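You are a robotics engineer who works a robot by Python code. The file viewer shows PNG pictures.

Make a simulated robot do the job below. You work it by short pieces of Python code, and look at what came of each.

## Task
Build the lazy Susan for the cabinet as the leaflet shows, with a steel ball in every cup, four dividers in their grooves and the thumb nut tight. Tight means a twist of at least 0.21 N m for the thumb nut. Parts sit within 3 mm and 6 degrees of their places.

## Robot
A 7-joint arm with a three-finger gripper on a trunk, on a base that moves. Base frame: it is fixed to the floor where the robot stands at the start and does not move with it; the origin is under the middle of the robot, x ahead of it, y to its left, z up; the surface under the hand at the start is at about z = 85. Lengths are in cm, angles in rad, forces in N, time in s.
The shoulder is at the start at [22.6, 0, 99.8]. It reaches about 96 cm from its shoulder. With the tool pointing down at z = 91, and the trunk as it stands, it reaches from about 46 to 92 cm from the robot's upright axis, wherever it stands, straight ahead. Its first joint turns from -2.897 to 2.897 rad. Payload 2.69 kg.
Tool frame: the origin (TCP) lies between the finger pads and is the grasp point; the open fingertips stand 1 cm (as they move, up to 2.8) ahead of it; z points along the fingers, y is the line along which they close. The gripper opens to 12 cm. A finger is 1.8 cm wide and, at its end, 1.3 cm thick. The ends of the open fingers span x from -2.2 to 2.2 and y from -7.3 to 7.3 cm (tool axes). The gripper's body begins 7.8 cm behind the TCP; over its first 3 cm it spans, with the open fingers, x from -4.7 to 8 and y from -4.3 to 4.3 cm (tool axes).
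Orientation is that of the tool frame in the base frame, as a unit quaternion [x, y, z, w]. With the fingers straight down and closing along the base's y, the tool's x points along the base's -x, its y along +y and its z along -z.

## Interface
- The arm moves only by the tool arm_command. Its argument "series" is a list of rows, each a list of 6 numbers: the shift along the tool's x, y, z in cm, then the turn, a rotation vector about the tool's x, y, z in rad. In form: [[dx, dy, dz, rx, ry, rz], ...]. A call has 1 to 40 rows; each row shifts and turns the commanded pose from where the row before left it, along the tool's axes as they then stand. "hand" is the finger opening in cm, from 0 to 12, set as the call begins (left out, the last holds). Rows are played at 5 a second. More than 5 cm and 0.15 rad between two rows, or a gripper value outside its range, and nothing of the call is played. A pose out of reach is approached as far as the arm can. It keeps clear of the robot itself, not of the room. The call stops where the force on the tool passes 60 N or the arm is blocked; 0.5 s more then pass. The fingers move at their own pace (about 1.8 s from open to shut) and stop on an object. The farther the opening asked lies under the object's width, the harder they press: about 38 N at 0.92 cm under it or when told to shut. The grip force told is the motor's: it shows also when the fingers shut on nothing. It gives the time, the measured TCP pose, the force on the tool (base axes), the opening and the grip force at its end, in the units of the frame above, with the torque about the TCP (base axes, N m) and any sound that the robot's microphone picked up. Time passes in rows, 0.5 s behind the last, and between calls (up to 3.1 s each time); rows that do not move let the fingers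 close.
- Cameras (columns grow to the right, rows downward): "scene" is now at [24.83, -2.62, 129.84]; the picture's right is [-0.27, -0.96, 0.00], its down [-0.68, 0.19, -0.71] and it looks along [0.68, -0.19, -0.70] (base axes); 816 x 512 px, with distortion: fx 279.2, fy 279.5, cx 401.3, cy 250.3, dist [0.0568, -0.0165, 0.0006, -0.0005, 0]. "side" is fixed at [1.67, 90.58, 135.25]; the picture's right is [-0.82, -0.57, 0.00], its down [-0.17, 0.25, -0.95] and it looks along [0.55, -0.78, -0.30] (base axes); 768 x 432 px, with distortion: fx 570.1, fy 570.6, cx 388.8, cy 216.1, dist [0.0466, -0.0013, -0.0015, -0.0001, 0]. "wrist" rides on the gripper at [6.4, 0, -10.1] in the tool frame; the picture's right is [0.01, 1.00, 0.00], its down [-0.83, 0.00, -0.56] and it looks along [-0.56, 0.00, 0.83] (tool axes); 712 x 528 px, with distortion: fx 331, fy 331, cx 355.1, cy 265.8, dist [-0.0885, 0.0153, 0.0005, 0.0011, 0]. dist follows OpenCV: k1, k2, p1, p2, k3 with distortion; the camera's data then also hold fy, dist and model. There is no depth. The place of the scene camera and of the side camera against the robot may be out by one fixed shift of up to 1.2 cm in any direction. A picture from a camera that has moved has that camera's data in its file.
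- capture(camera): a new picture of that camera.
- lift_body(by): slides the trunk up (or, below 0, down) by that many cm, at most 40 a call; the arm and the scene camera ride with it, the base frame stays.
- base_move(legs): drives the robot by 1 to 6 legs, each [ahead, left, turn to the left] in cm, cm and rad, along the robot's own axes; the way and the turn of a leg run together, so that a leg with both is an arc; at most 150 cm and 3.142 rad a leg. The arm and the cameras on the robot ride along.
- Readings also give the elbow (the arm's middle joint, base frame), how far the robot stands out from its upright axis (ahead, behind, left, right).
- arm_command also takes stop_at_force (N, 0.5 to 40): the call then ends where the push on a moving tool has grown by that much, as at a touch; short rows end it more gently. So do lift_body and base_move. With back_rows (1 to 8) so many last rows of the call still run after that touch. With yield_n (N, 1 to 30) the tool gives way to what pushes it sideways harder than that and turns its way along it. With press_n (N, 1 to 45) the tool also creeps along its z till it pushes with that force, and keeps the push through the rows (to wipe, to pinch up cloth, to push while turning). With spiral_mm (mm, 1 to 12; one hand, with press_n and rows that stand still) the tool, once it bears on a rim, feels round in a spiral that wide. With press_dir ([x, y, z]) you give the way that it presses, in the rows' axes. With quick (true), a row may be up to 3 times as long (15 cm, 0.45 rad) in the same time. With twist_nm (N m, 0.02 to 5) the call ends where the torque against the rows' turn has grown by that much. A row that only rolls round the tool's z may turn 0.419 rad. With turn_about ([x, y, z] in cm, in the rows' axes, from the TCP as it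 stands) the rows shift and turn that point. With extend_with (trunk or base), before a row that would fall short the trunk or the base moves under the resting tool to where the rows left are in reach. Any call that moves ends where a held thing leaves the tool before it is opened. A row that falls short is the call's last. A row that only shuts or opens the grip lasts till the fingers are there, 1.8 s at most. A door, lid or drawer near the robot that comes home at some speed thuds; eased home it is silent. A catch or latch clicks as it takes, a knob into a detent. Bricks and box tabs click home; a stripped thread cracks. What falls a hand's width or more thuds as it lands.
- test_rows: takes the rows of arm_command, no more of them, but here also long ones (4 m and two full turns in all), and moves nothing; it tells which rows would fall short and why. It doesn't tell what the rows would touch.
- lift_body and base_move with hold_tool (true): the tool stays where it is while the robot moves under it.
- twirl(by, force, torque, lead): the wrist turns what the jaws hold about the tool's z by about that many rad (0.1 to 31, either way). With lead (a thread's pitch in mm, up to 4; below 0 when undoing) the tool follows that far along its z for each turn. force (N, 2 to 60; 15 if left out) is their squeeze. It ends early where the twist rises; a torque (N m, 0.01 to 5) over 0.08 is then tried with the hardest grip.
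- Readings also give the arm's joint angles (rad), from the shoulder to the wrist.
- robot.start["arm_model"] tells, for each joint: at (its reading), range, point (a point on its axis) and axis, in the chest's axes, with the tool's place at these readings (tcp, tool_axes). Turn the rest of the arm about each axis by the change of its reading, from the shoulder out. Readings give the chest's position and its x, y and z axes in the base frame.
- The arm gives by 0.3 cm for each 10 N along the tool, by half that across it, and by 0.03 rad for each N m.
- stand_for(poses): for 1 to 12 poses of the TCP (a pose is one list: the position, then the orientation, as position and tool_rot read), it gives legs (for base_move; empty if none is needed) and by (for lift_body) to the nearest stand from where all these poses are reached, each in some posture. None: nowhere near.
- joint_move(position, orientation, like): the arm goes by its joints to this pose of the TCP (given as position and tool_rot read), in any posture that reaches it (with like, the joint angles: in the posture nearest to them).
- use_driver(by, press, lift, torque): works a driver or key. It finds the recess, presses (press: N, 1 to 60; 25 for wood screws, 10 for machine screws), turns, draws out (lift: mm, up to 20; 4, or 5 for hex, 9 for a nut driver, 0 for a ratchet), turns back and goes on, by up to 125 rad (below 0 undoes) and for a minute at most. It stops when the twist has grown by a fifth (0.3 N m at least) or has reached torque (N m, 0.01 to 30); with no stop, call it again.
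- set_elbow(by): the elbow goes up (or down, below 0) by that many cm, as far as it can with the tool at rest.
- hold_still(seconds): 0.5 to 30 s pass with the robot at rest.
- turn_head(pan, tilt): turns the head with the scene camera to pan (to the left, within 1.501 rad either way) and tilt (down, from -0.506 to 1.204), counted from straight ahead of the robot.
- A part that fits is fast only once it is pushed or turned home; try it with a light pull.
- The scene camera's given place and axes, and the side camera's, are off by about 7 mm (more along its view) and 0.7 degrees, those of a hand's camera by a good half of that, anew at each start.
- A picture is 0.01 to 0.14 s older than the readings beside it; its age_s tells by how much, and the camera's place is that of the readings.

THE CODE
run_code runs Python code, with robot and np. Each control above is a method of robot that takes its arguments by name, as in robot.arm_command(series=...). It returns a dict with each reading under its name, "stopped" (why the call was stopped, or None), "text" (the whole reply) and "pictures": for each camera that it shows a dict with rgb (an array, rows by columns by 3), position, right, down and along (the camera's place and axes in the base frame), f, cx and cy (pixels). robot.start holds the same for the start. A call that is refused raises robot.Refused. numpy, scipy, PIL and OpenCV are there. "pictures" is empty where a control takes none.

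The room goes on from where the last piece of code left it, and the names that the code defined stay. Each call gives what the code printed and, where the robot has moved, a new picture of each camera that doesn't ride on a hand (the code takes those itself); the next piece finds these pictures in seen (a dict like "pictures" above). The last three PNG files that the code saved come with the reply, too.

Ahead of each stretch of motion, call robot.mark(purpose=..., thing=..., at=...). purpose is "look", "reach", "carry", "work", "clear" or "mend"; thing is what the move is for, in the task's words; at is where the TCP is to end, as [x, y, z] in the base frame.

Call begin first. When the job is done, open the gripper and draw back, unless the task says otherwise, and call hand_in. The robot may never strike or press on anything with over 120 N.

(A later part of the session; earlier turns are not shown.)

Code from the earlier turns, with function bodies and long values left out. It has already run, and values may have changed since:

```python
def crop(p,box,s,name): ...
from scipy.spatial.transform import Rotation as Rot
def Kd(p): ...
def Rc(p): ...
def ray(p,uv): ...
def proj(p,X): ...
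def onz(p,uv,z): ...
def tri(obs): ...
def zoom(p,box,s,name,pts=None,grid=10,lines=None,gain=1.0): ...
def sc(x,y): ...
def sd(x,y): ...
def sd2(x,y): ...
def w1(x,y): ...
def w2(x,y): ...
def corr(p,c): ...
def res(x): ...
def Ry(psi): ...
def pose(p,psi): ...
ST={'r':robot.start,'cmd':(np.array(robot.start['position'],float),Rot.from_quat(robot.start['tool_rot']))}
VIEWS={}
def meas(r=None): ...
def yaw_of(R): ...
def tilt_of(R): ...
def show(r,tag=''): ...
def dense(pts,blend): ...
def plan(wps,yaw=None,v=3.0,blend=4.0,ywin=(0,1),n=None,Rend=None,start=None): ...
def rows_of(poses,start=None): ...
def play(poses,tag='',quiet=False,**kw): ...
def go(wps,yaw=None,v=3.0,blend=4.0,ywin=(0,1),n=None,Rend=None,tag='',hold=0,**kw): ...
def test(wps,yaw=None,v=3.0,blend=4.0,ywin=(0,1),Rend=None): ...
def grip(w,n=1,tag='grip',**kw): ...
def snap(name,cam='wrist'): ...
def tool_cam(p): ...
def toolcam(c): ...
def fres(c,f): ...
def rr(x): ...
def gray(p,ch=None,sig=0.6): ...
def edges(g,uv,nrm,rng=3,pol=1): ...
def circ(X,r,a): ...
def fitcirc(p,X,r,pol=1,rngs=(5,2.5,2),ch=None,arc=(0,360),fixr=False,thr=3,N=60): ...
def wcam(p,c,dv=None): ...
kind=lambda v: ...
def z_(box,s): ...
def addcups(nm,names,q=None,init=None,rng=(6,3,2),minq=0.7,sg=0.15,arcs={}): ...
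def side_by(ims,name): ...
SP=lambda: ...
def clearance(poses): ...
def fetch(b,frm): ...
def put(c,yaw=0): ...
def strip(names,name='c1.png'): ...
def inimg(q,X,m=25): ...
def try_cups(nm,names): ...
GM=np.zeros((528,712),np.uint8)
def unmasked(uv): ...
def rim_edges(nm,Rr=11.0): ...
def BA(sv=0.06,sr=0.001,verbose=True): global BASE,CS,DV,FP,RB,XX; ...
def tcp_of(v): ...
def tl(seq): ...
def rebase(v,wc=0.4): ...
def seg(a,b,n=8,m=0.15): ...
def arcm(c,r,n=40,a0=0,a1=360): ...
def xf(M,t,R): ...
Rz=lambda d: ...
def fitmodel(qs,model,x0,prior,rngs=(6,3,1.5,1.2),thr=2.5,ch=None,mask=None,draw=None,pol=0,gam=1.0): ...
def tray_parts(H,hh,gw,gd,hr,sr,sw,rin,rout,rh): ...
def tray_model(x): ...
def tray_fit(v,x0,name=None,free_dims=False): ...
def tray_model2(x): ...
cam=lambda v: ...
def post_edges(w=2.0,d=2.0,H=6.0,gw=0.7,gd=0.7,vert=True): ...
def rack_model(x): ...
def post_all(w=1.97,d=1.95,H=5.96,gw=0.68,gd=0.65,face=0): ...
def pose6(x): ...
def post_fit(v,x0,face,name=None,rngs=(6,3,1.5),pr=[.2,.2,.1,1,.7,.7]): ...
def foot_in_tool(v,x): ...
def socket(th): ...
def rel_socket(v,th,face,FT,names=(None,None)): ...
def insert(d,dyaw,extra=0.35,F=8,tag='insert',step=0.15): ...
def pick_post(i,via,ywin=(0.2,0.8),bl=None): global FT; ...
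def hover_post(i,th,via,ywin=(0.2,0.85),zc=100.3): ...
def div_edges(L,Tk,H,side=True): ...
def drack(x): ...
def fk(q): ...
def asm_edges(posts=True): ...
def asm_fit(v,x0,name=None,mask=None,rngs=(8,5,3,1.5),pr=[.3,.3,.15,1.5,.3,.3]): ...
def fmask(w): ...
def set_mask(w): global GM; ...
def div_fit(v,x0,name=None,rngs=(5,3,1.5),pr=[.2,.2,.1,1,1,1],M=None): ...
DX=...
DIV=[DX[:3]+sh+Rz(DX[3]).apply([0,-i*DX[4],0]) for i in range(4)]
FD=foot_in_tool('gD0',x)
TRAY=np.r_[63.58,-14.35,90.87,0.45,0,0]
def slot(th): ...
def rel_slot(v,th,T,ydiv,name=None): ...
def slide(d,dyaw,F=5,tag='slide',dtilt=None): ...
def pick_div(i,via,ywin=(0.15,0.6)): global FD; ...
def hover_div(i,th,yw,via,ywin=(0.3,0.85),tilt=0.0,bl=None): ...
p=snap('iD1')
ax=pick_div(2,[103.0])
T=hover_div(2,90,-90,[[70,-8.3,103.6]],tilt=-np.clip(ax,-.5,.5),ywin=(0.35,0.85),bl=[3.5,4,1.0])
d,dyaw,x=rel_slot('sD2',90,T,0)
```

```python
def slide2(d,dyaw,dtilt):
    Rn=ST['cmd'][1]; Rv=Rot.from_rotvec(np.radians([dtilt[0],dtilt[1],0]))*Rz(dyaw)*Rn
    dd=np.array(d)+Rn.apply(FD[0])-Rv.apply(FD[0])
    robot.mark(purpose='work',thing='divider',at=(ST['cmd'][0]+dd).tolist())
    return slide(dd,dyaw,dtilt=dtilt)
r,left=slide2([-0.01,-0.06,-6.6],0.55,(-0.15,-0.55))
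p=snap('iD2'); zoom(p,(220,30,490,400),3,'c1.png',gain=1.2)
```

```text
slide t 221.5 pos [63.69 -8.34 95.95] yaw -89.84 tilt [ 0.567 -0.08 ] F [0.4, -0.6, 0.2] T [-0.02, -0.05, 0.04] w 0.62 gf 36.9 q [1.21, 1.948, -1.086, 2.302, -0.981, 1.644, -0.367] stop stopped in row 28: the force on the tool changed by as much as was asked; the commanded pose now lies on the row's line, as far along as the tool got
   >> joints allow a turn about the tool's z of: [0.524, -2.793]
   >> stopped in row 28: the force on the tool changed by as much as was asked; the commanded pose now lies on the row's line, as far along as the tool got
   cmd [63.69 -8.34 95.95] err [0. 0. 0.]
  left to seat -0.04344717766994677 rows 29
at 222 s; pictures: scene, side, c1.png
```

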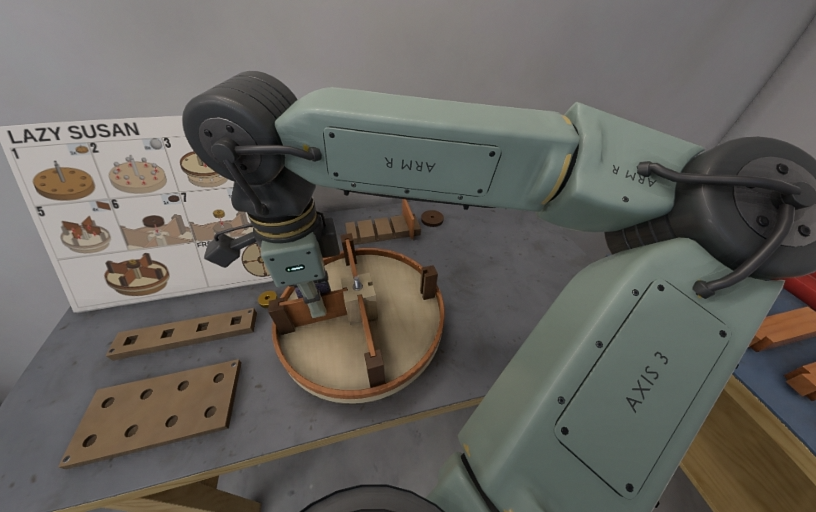

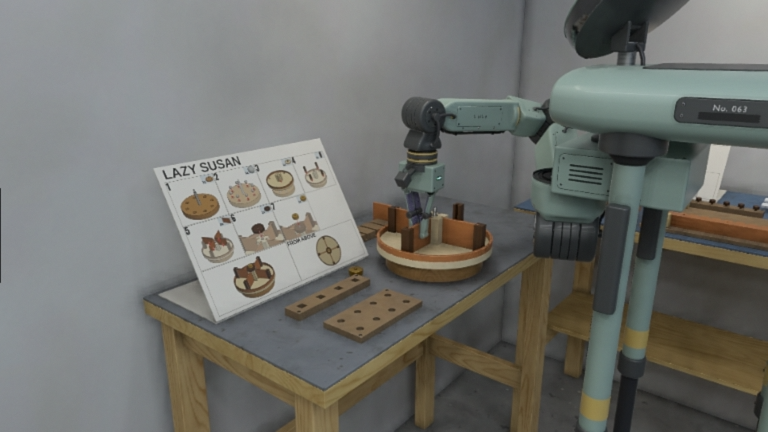

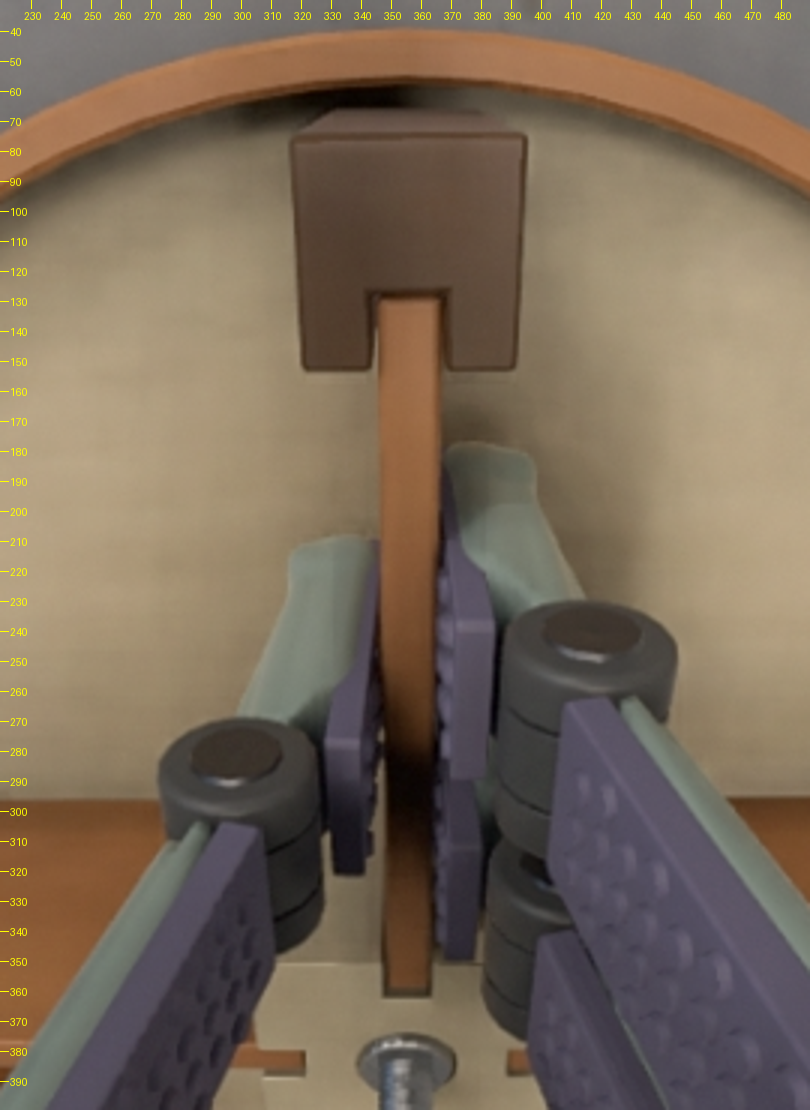

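```python
robot.mark(purpose='clear',thing='divider',at=ST['cmd'][0].tolist())
r=grip(2.4,n=1); snap('rD2'); rebase('rD2',0.3)
set_mask(2.4); T=asm_fit('rD2',TRAY); TRAY[3]=T[3]; TRAY[:2]=[63.53,-14.38]
ax=pick_div(3,[102.5],ywin=(0.15,0.7)); print('axis',ax)
T=hover_div(3,-90,-90,[[69,-21.5,103.6]],tilt=-np.clip(ax,-.5,.5),ywin=(0.3,0.85),bl=[3.5,4,1.0])
d,dyaw,x=rel_slot('sD3',-90,T,0)
```

```text
grip t 222.1 pos [63.69 -8.34 95.95] yaw -89.84 tilt [ 0.567 -0.08 ] F [-0.4, 0.2, 0.5] T [-0.01, 0.0, -0.01] w 2.41 gf 0.1 q [1.21, 1.95, -1.086, 2.302, -0.981, 1.644, -0.367] stop None
   >> mean force: [0.12, 0.21, -0.17]
   >> joints allow a turn about the tool's z of: [0.524, -2.793]
   cmd [63.498 -8.236 95.985] err [ 0.192 -0.104 -0.035]
rebase cam [ 0.023  0.094 -0.069] read [ 0.122 -0.134  0.   ] rot [ 0.066  0.046 -0.033]
fit [ 63.546 -14.283  90.886   0.148   0.517  -0.112] sd [0.005 0.004 0.004 0.027 0.03  0.032] inl 149 / 195
24 every row is in reach
to div3 t 226.9 pos [ 87.54 -29.23  91.07] yaw -3.09 tilt [-0.115  0.003] F [-0.5, 0.1, 0.4] T [0.0, 0.01, 0.01] w 2.41 gf 0.0 q [1.061, 1.765, -1.417, 1.44, -1.396, 1.747, -2.683] stop None
   >> mean force: [-0.06, -0.32, -0.05]
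   >> joints allow a turn about the tool's z of: [5.76, -0.175]
   cmd [ 87.386 -29.347  90.96 ] err [0.154 0.117 0.11 ]
rebase cam [ 0.034  0.032 -0.006] read [0.084 0.087 0.145] rot [-0.074  0.056  0.037]
fit [ 87.401 -29.342  85.792  -3.043   0.067   0.001] sd [0.009 0.013 0.019 0.062 0.127 0.071] inl 53 / 54
  divider foot in tool [ 0.013 -0.021  5.163] axis [-0.047  0.144] yaw rel 0.11236143342539284
grip t 228.1 pos [ 87.55 -29.23  91.06] yaw -3.09 tilt [-0.115  0.003] F [0.3, 0.1, 0.2] T [0.01, -0.02, 0.03] w 0.58 gf 37.1 q [1.061, 1.765, -1.417, 1.44, -1.396, 1.747, -2.683] stop None
   >> mean force: [-0.18, -0.06, 0.21]
   >> joints allow a turn about the tool's z of: [5.76, -0.175]
   cmd [ 87.42  -29.313  90.997] err [0.13  0.083 0.063]
fit [ 87.403 -29.33   85.773  -2.995  -0.638  -0.021] sd [0.012 0.013 0.022 0.07  0.128 0.089] inl 34 / 39
  divider foot in tool [ 0.012 -0.021  5.171] axis [-0.108 -0.566] yaw rel 0.1537895710126902
axis -0.10840396526149373
spindle axis to divider [11.6 10.2  8.8  7.5  6.3  4.9  2.6  1.6  1.6  1.6  1.6  1.6]
26 every row is in reach
div3 over slot t 233.4 pos [ 63.59 -20.66 102.49] yaw -89.60 tilt [ 0.081 -0.081] F [0.4, 0.4, 0.1] T [0.03, -0.02, -0.04] w 0.58 gf 37.3 q [1.517, 1.934, -0.967, 2.133, -0.922, 1.834, -0.757] stop None
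   >> mean force: [0.33, 0.03, -0.4]
   >> joints allow a turn about the tool's z of: [0.0, -2.269]
   cmd [ 63.567 -20.581 102.591] err [ 0.023 -0.079 -0.101]
rebase cam [-0.057 -0.066 -0.016] read [-0.047 -0.109 -0.066] rot [-0.148  0.057  0.309]
fit [ 63.575 -14.334  90.984   0.39    0.523  -0.002] sd [0.004 0.007 0.007 0.028 0.064 0.047] inl 122 / 168
fit [ 63.479 -20.64   97.418 -89.585  -0.228   0.518] sd [0.012 0.011 0.015 0.073 0.142 0.114] inl 40 / 42
  divider foot in tool [ 0.01  -0.025  5.156] axis [-0.186 -0.461] yaw rel 0.057906561121058076
ends in slot frame (radial, side, up) [ 1.647 -0.14   6.432] [10.846 -0.136  6.552]
d [ 0.138  0.068 -6.492] dyaw -0.03
at 233 s; pictures: scene, side, c3.png, c1.png, c2.png
```

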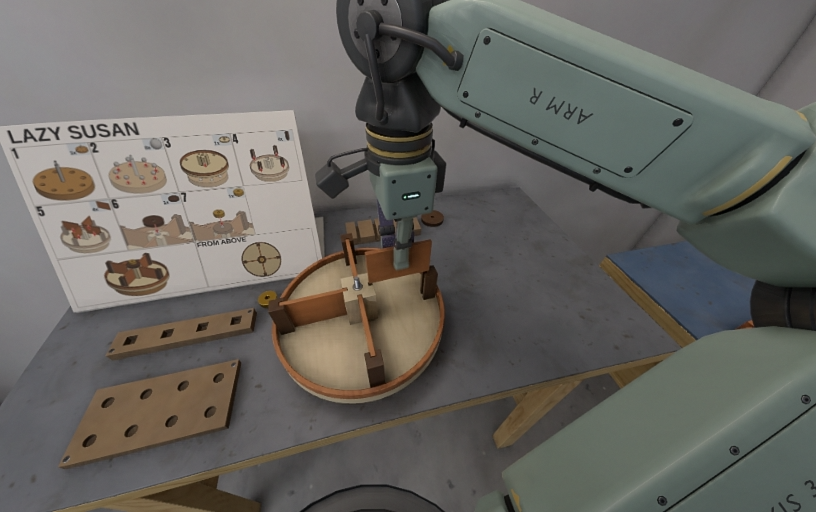

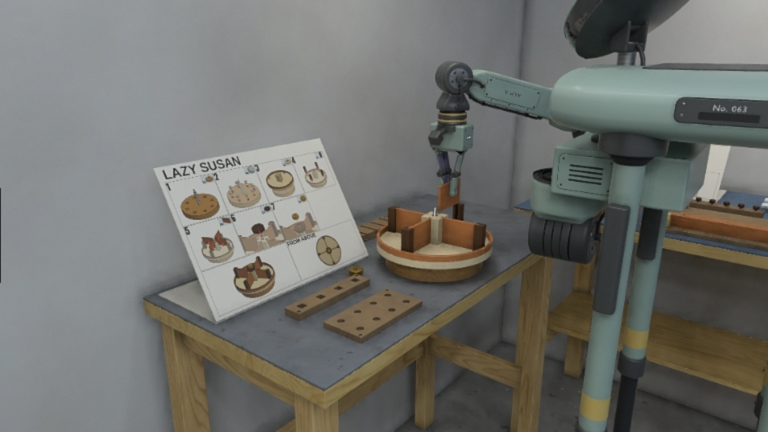

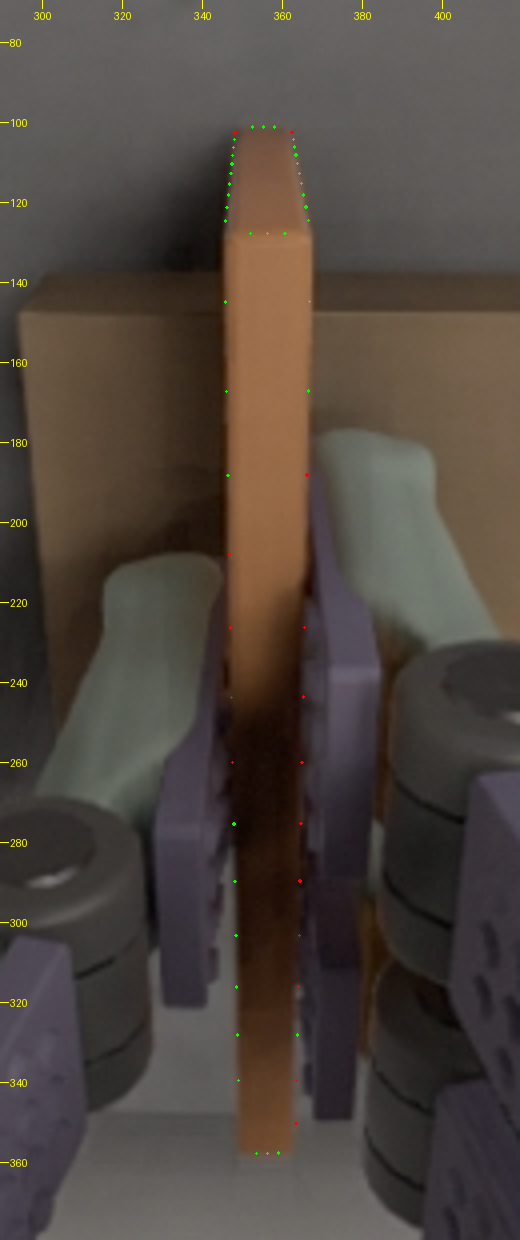

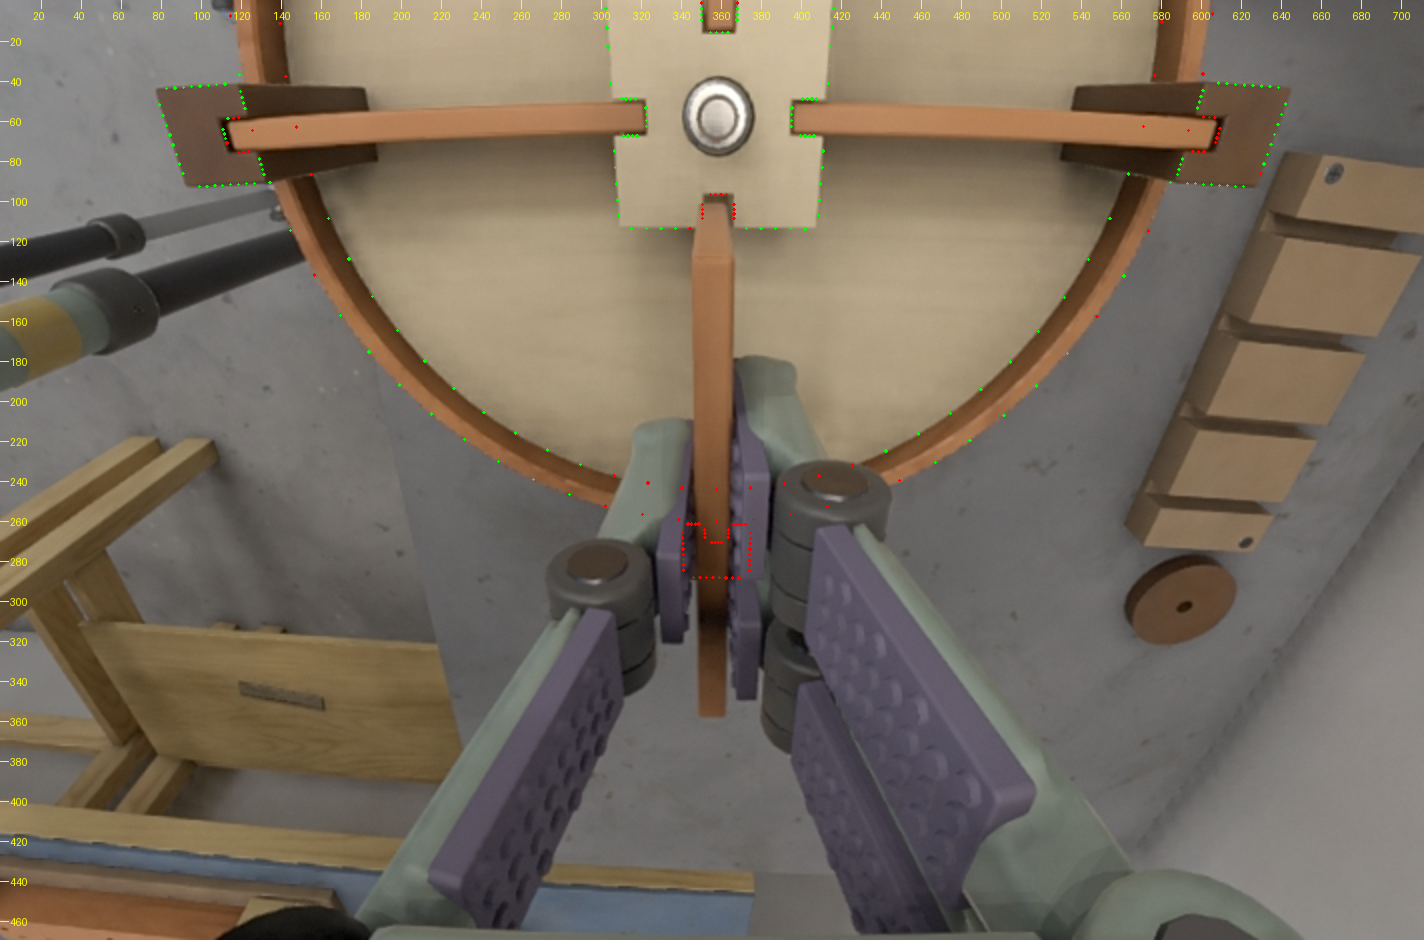

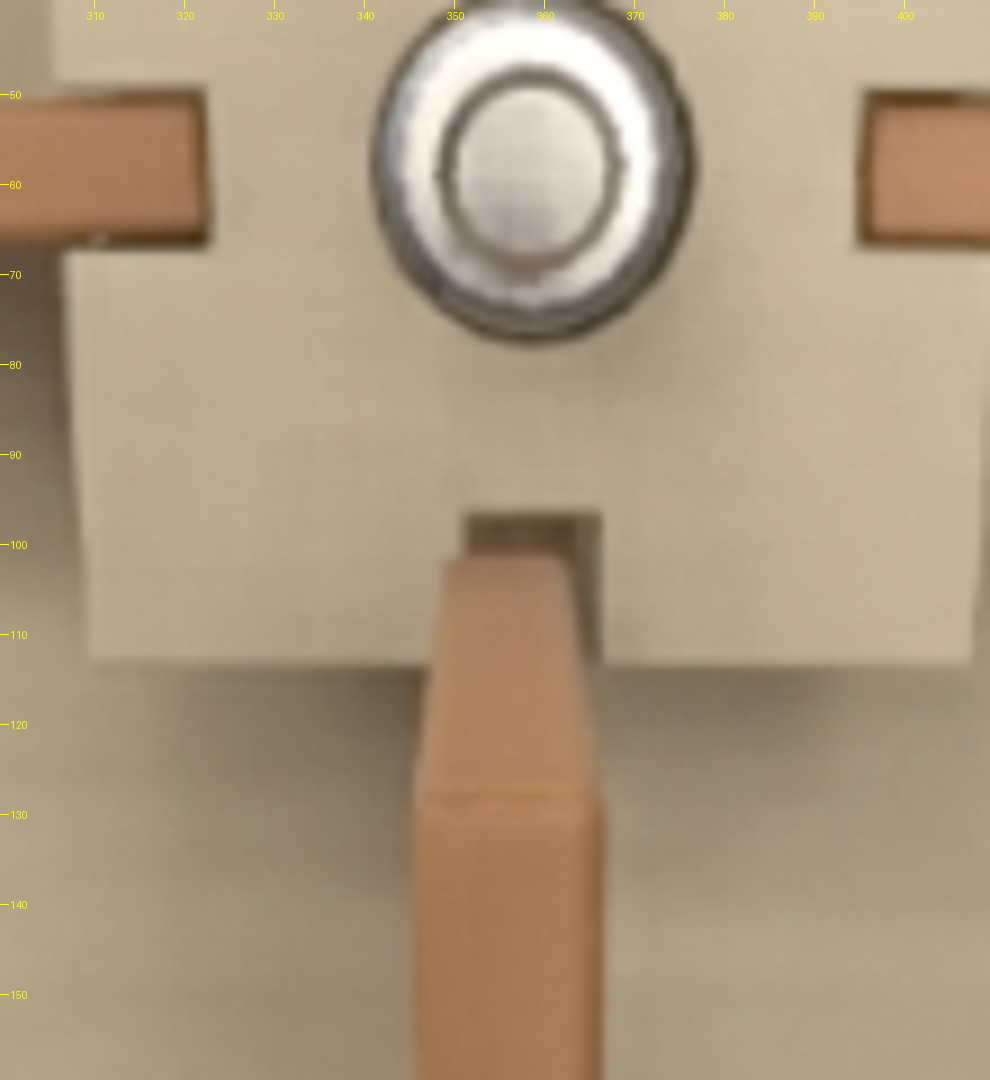

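```python
r,left=slide2([0.135,0.06,-6.5],-0.03,(0.2,-0.45))
p=snap('iD3'); zoom(p,(220,30,490,400),3,'c1.png',gain=1.2)
```

```text
slide t 239.7 pos [ 63.77 -20.59  96.03] yaw -89.59 tilt [0.566 0.245] F [-0.6, 0.1, 1.9] T [-0.09, 0.06, 0.02] w 0.58 gf 37.2 q [1.529, 1.847, -1.079, 2.26, -1.042, 1.74, -0.73] stop stopped in row 29: the force on the tool changed by as much as was asked; the commanded pose now lies on the row's line, as far along as the tool got
   >> joints allow a turn about the tool's z of: [0.524, -2.269]
   >> stopped in row 29: the force on the tool changed by as much as was asked; the commanded pose now lies on the row's line, as far along as the tool got
   cmd [ 63.77 -20.59  96.03] err [0. 0. 0.]
  left to seat -0.00257122630338813 rows 29
at 240 s; pictures: scene, side, c1.png
```

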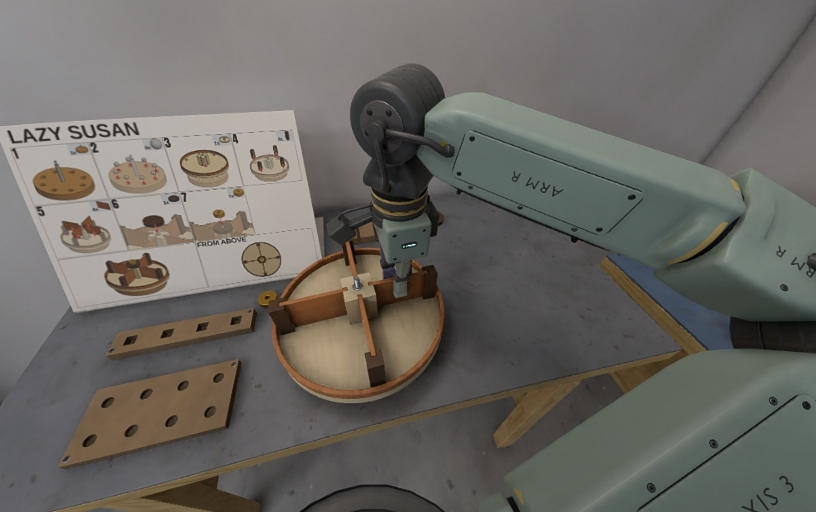

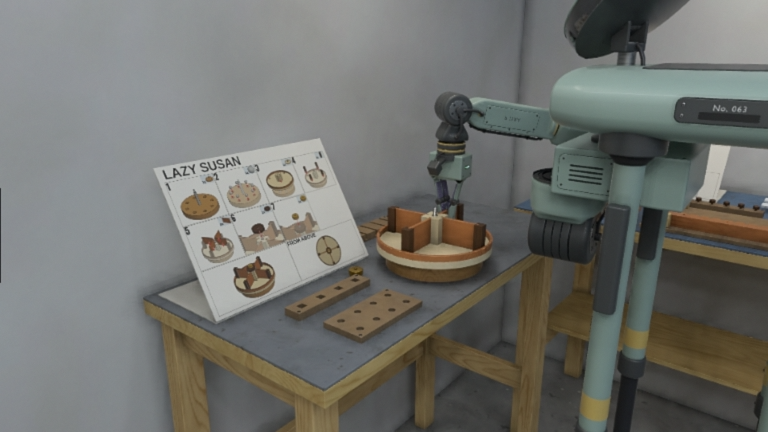

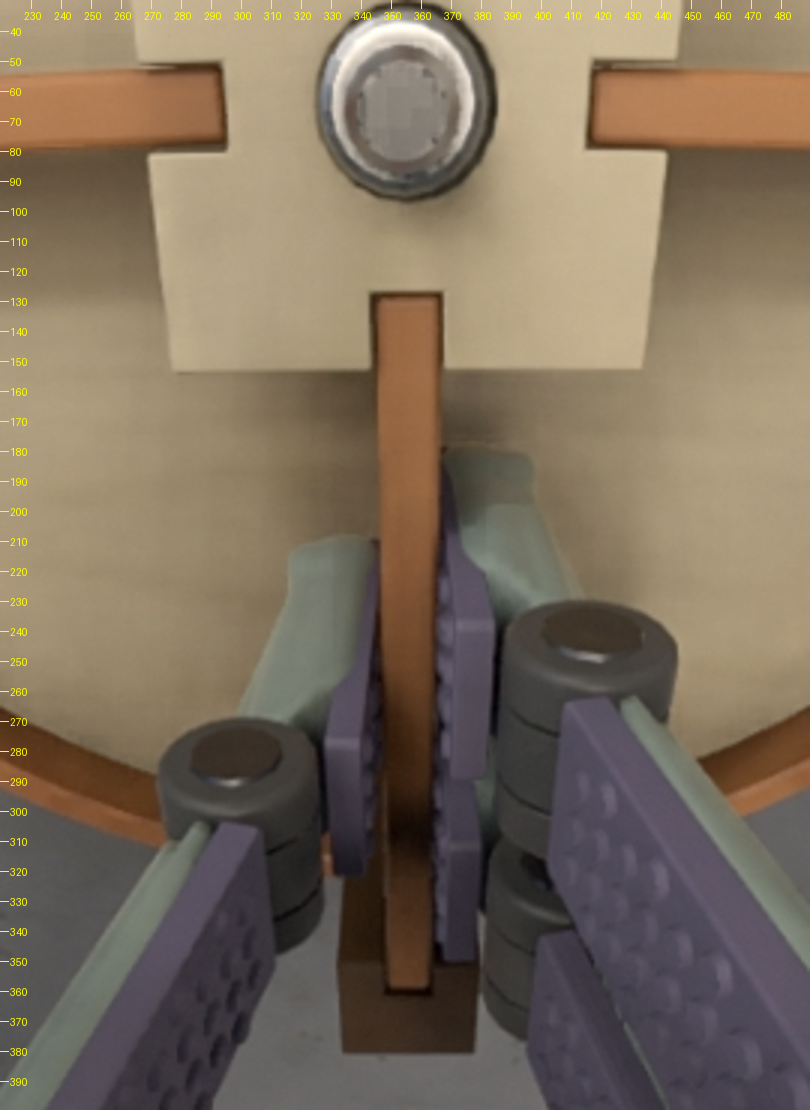

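```python
robot.mark(purpose='clear',thing='divider',at=ST['cmd'][0].tolist())
r=grip(2.4,n=1); snap('rD3'); rebase('rD3',0.3)
def disc_model(x):
    c=x[:3]; return np.r_[arcm(c,x[3],72),arcm(c,x[4],24),arcm(c-[0,0,x[5]],x[3],72)]
def vis_mask(qs,ws):
    ms=[fmask(w) for w in ws]
    def m(j,uv,M):
        u=np.clip(np.round(uv).astype(int),0,[711,527]); ok=ms[j][u[:,1],u[:,0]]==0
        nrm=np.c_[M[:,4],-M[:,3]]; facing=np.sum(nrm*(qs[j]['position'][:2]-M[:,:2]),1)>0.5
        ok[96:]&=facing[96:]; return ok
    return m
vs=['aD3','sD3','sD0','hP2','sD1']; qs=[cam(v) for v in vs]
CAP=fitmodel(qs,disc_model,[88.62,-36.15,86.6,2.5,0.43,0.8],[.2,.2,.2,.2,.1,.2],rngs=(4,3,2,1.5),gam=1.5,mask=vis_mask(qs,[VIEWS[v]['w'] for v in vs]),draw=(0,(130,80,330,300),4,'c1.png'))
vs=['hP1','sD0','rcG','h0','w0']; qs=[cam(v) for v in vs]
NUT=fitmodel(qs,disc_model,[73.67,1.41,87.0,1.5,0.35,1.2],[.2,.2,.2,.2,.1,.2],rngs=(4,3,2,1.5),mask=vis_mask(qs,[VIEWS[v]['w'] for v in vs]),draw=(0,(555,115,645,200),9,'c2.png'))
zoom(VIEWS['hP0'],(20,215,110,300),10,'c3.png',lines=[proj(cam('hP0'),circ([63.65,-14.58,z],rr_,np.linspace(0,6.3,40))) for z,rr_ in [(97.0,.7),(98.8,.4)]])
```

```text
grip t 240.4 pos [ 63.77 -20.59  96.03] yaw -89.59 tilt [0.566 0.245] F [0.0, 0.0, 0.1] T [0.01, 0.01, 0.02] w 2.4 gf 0.0 q [1.529, 1.847, -1.077, 2.26, -1.042, 1.74, -0.73] stop None
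   >> mean force: [-0.11, 0.07, 0.32]
   >> joints allow a turn about the tool's z of: [0.524, -2.269]
   cmd [ 63.63  -20.59   96.065] err [ 0.14   0.    -0.035]
rebase cam [-0.056  0.067 -0.099] read [ 0.07 -0.03  0.  ] rot [ 0.127 -0.037  0.112]
fit [ 89.034 -36.368  86.318   2.819   0.412   0.955] sd [0.009 0.007 0.013 0.005 0.005 0.012] inl 353 / 500
fit [73.662  1.398 87.054  1.57   0.404  1.105] sd [0.005 0.005 0.006 0.003 0.005 0.011] inl 408 / 508
at 240 s; pictures: scene, side, c1.png, c2.png, c3.png
```

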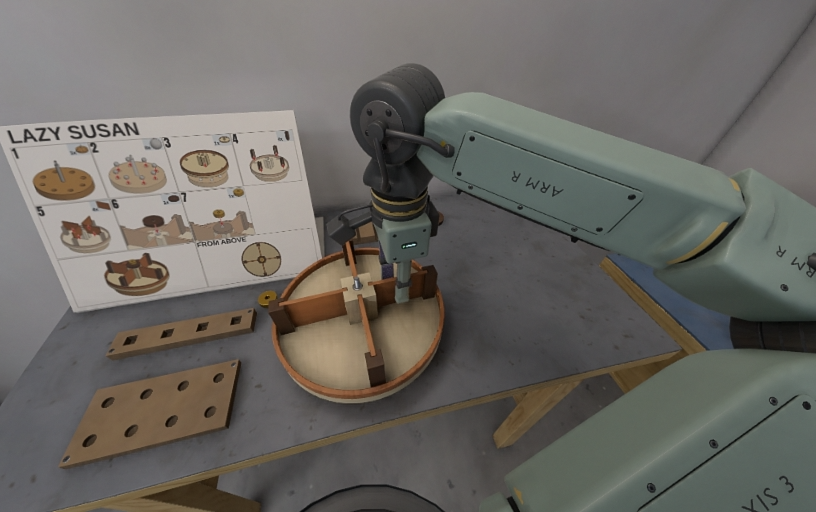

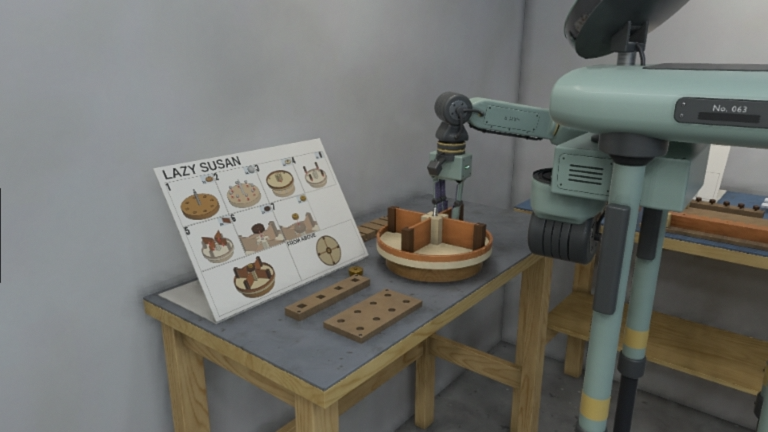

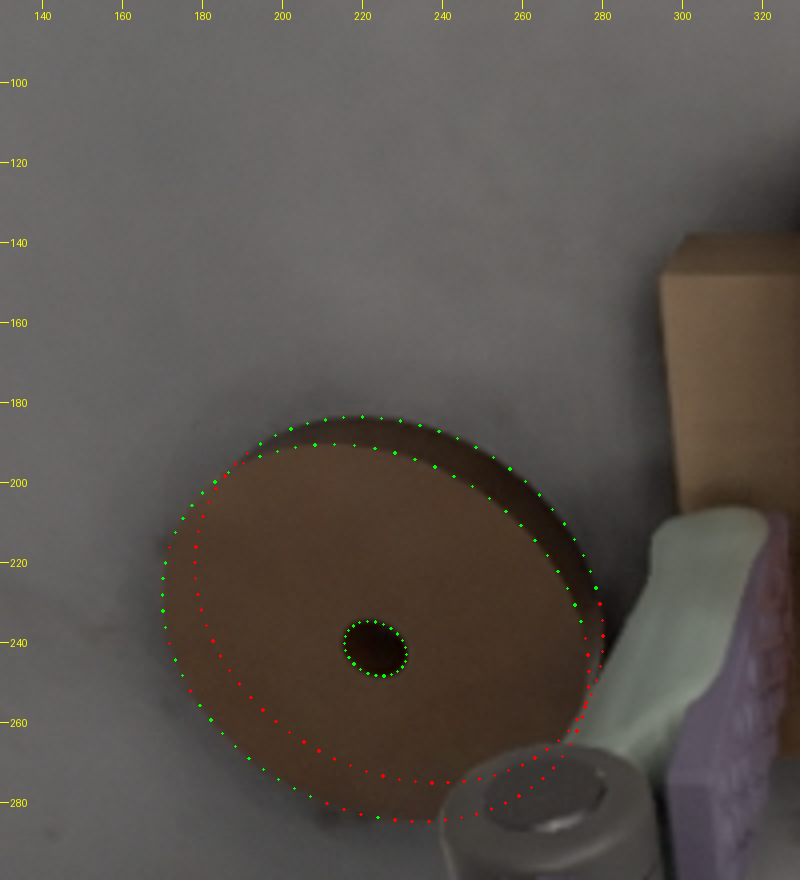

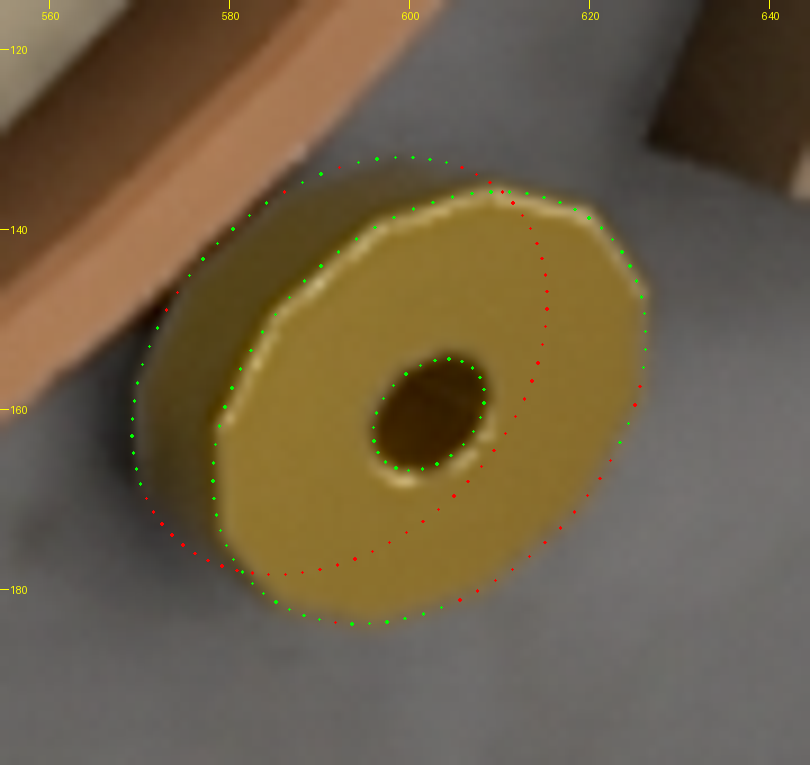

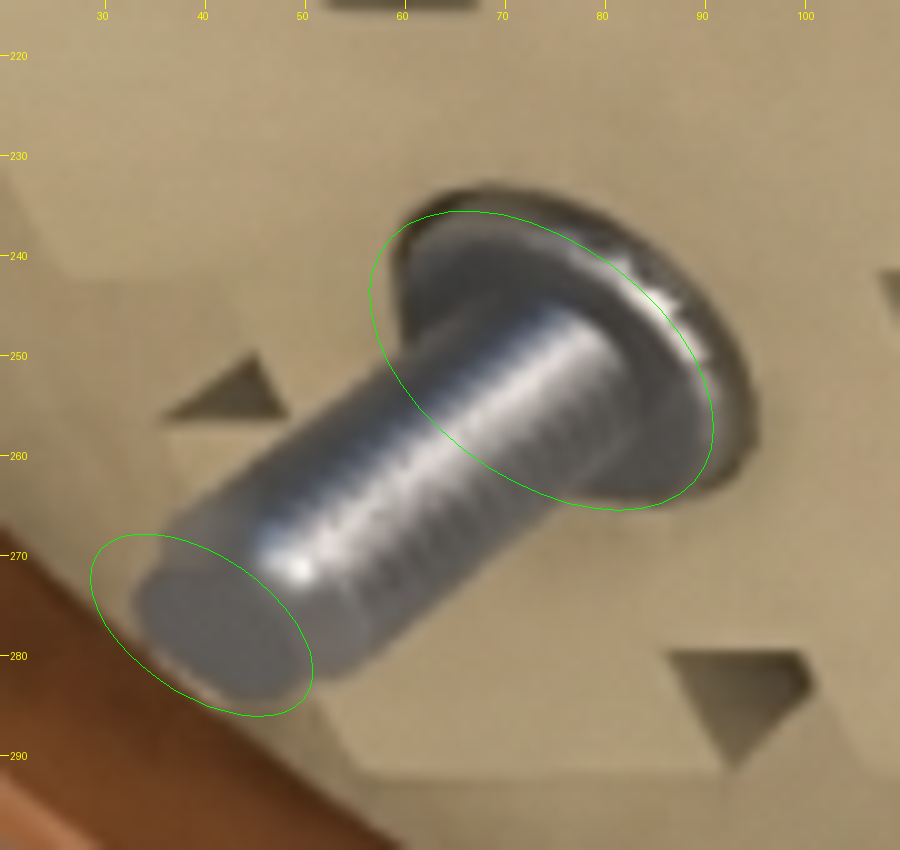

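```python
p0=ST['cmd'][0]
t=np.array([88.8,-36.25,91.5])
robot.mark(purpose='reach',thing='cap',at=[88.8,-36.25,88.1])
wps=[[p0[0],p0[1],101.8],[t[0]-3,t[1]+2,100],[t[0],t[1],96],t]
poses,y1=plan(wps,-90,2.6,[1.5,5,2.5]); poses+=[poses[-1]]*2
print([(np.round(p,1).tolist()) for p,_ in poses[:8]]); print(robot.test_rows(series=rows_of(poses))['text'])
r=play(poses,'over cap',hand=7.0); ST['yaw']=y1
snap('hC'); rebase('hC')
qs=[cam('hC')]
C1=fitmodel(qs,disc_model,[88.75,-36.2,86.7,2.77,0.42,0.9],[.3,.3,.02,.2,.1,.2],rngs=(10,5,3,1.5),gam=1.5,mask=vis_mask(qs,[7.0]),draw=(0,(240,110,470,310),5,'c1.png'))
```

```text
[[63.6, -20.6, 96.6], [63.6, -20.6, 98.5], [63.7, -20.6, 101.0], [65.7, -21.8, 101.6], [67.8, -23.2, 101.5], [70.0, -24.5, 101.3], [72.2, -25.8, 101.1], [74.3, -27.2, 100.9]]
every row is in reach
over cap t 244.5 pos [ 88.95 -36.33  91.35] yaw -90.00 tilt [0. 0.] F [0.7, -0.4, -0.2] T [-0.04, 0.0, -0.02] w 6.98 gf 0.1 q [1.061, 1.77, -1.433, 1.241, -1.424, 1.761, -1.365] stop None
   >> mean force: [0.23, 0.12, -0.27]
   >> joints allow a turn about the tool's z of: [4.538, -1.571]
   cmd [ 88.8  -36.25  91.5 ] err [ 0.15 -0.08 -0.15]
rebase cam [ 0.01  -0.071 -0.028] read [ 0.08  -0.11  -0.115] rot [ 0.163  0.01  -0.164]
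fit [ 88.966 -36.2    86.7     2.755   0.417   0.899] sd [0.003 0.009 0.02  0.005 0.004 0.029] inl 108 / 108
at 245 s; pictures: scene, side, c1.png
```

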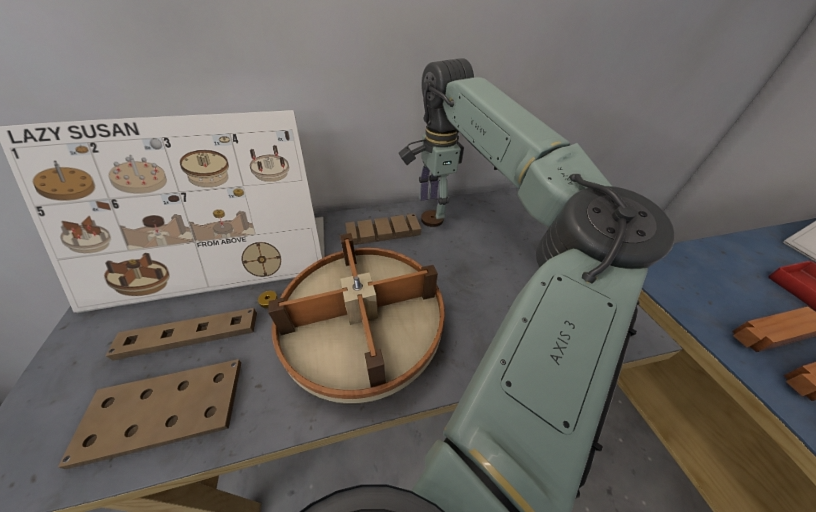

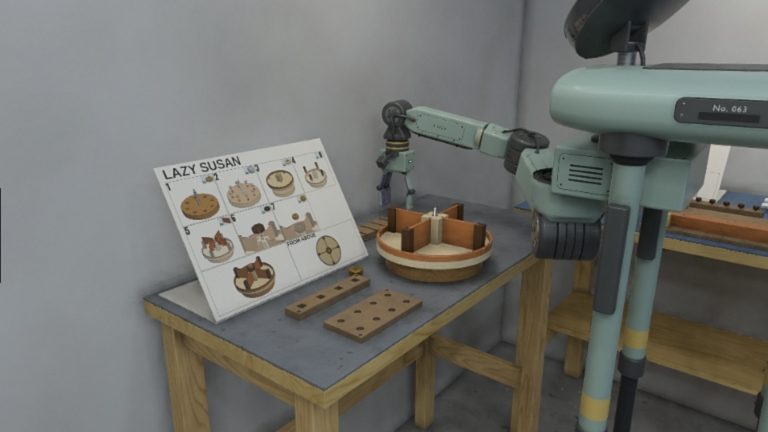

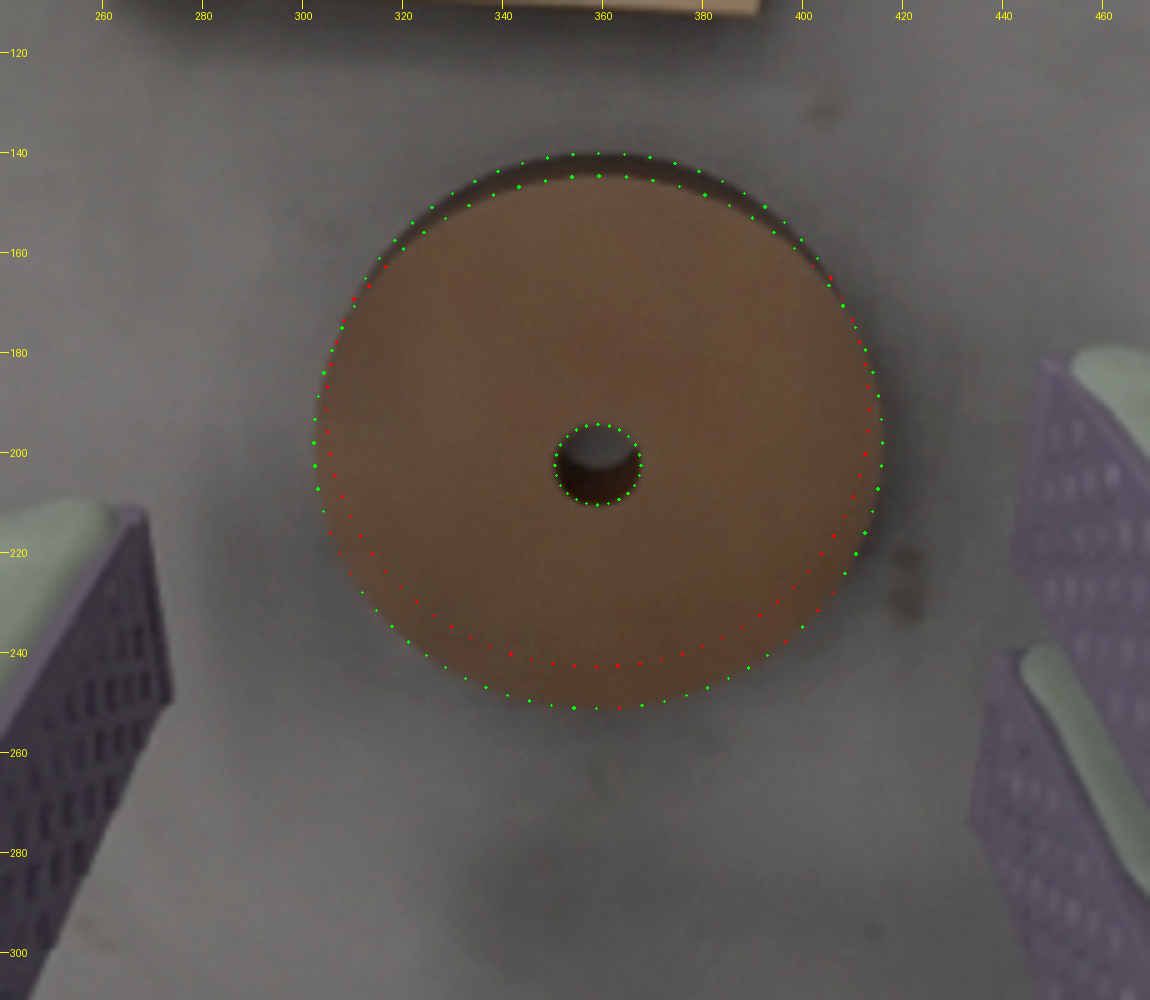

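```python
p0=ST['cmd'][0]; t=np.r_[p0[:2]+[0.15,0.08],88.1]
poses,_=plan([t+[0,0,2],t+[0,0,0.5]],-90,1.0,1.0); poses+=[(t+[0,0,d],Ry(-90)) for d in (0.25,0.08,0,0)]
r=play(poses,'down cap',stop_at_force=4)
snap('aC')
r=grip(4.9,n=2); snap('gC'); rebase('gC'); qs=[cam('gC')]
C2=fitmodel(qs,disc_model,[88.95,-36.24,86.6,2.775,0.42,0.9],[.3,.3,.15,.01,.1,.2],rngs=(10,5,3,1.5),gam=1.5,mask=vis_mask(qs,[5.5]),draw=(0,(240,130,470,330),5,'c1.png'))
tt,Rt=tcp_of('gC'); print('cap top in tool',Rt.inv().apply(C2[:3]-tt))
```

```text
down cap t 246.8 pos [ 89.08 -36.22  88.08] yaw -90.00 tilt [0. 0.] F [-0.5, 1.3, 0.4] T [0.05, 0.02, -0.01] w 6.98 gf 0.1 q [1.07, 1.726, -1.463, 1.272, -1.452, 1.717, -1.351] stop None
   >> joints allow a turn about the tool's z of: [4.363, -1.571]
   cmd [ 88.975 -36.223  88.1  ] err [ 0.105  0.003 -0.02 ]
grip t 248.0 pos [ 89.08 -36.22  88.08] yaw -90.00 tilt [0. 0.] F [-1.1, 0.4, -0.2] T [-0.02, -0.02, -0.01] w 5.49 gf 20.6 q [1.07, 1.726, -1.463, 1.272, -1.452, 1.717, -1.351] stop None
   >> mean force: [0.1, -0.03, -0.26]
   >> joints allow a turn about the tool's z of: [4.363, -1.571]
   cmd [ 88.975 -36.223  88.1  ] err [ 0.105  0.003 -0.02 ]
rebase cam [ 0.071  0.117 -0.045] read [ 0.035 -0.027  0.015] rot [ 0.131 -0.024 -0.162]
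fit [ 89.058 -36.085  86.469   2.774   0.419   0.957] sd [0.003 0.024 0.046 0.01  0.004 0.021] inl 85 / 86
cap top in tool [0.018 0.011 1.586]
at 248 s; pictures: scene, side, c1.png
```

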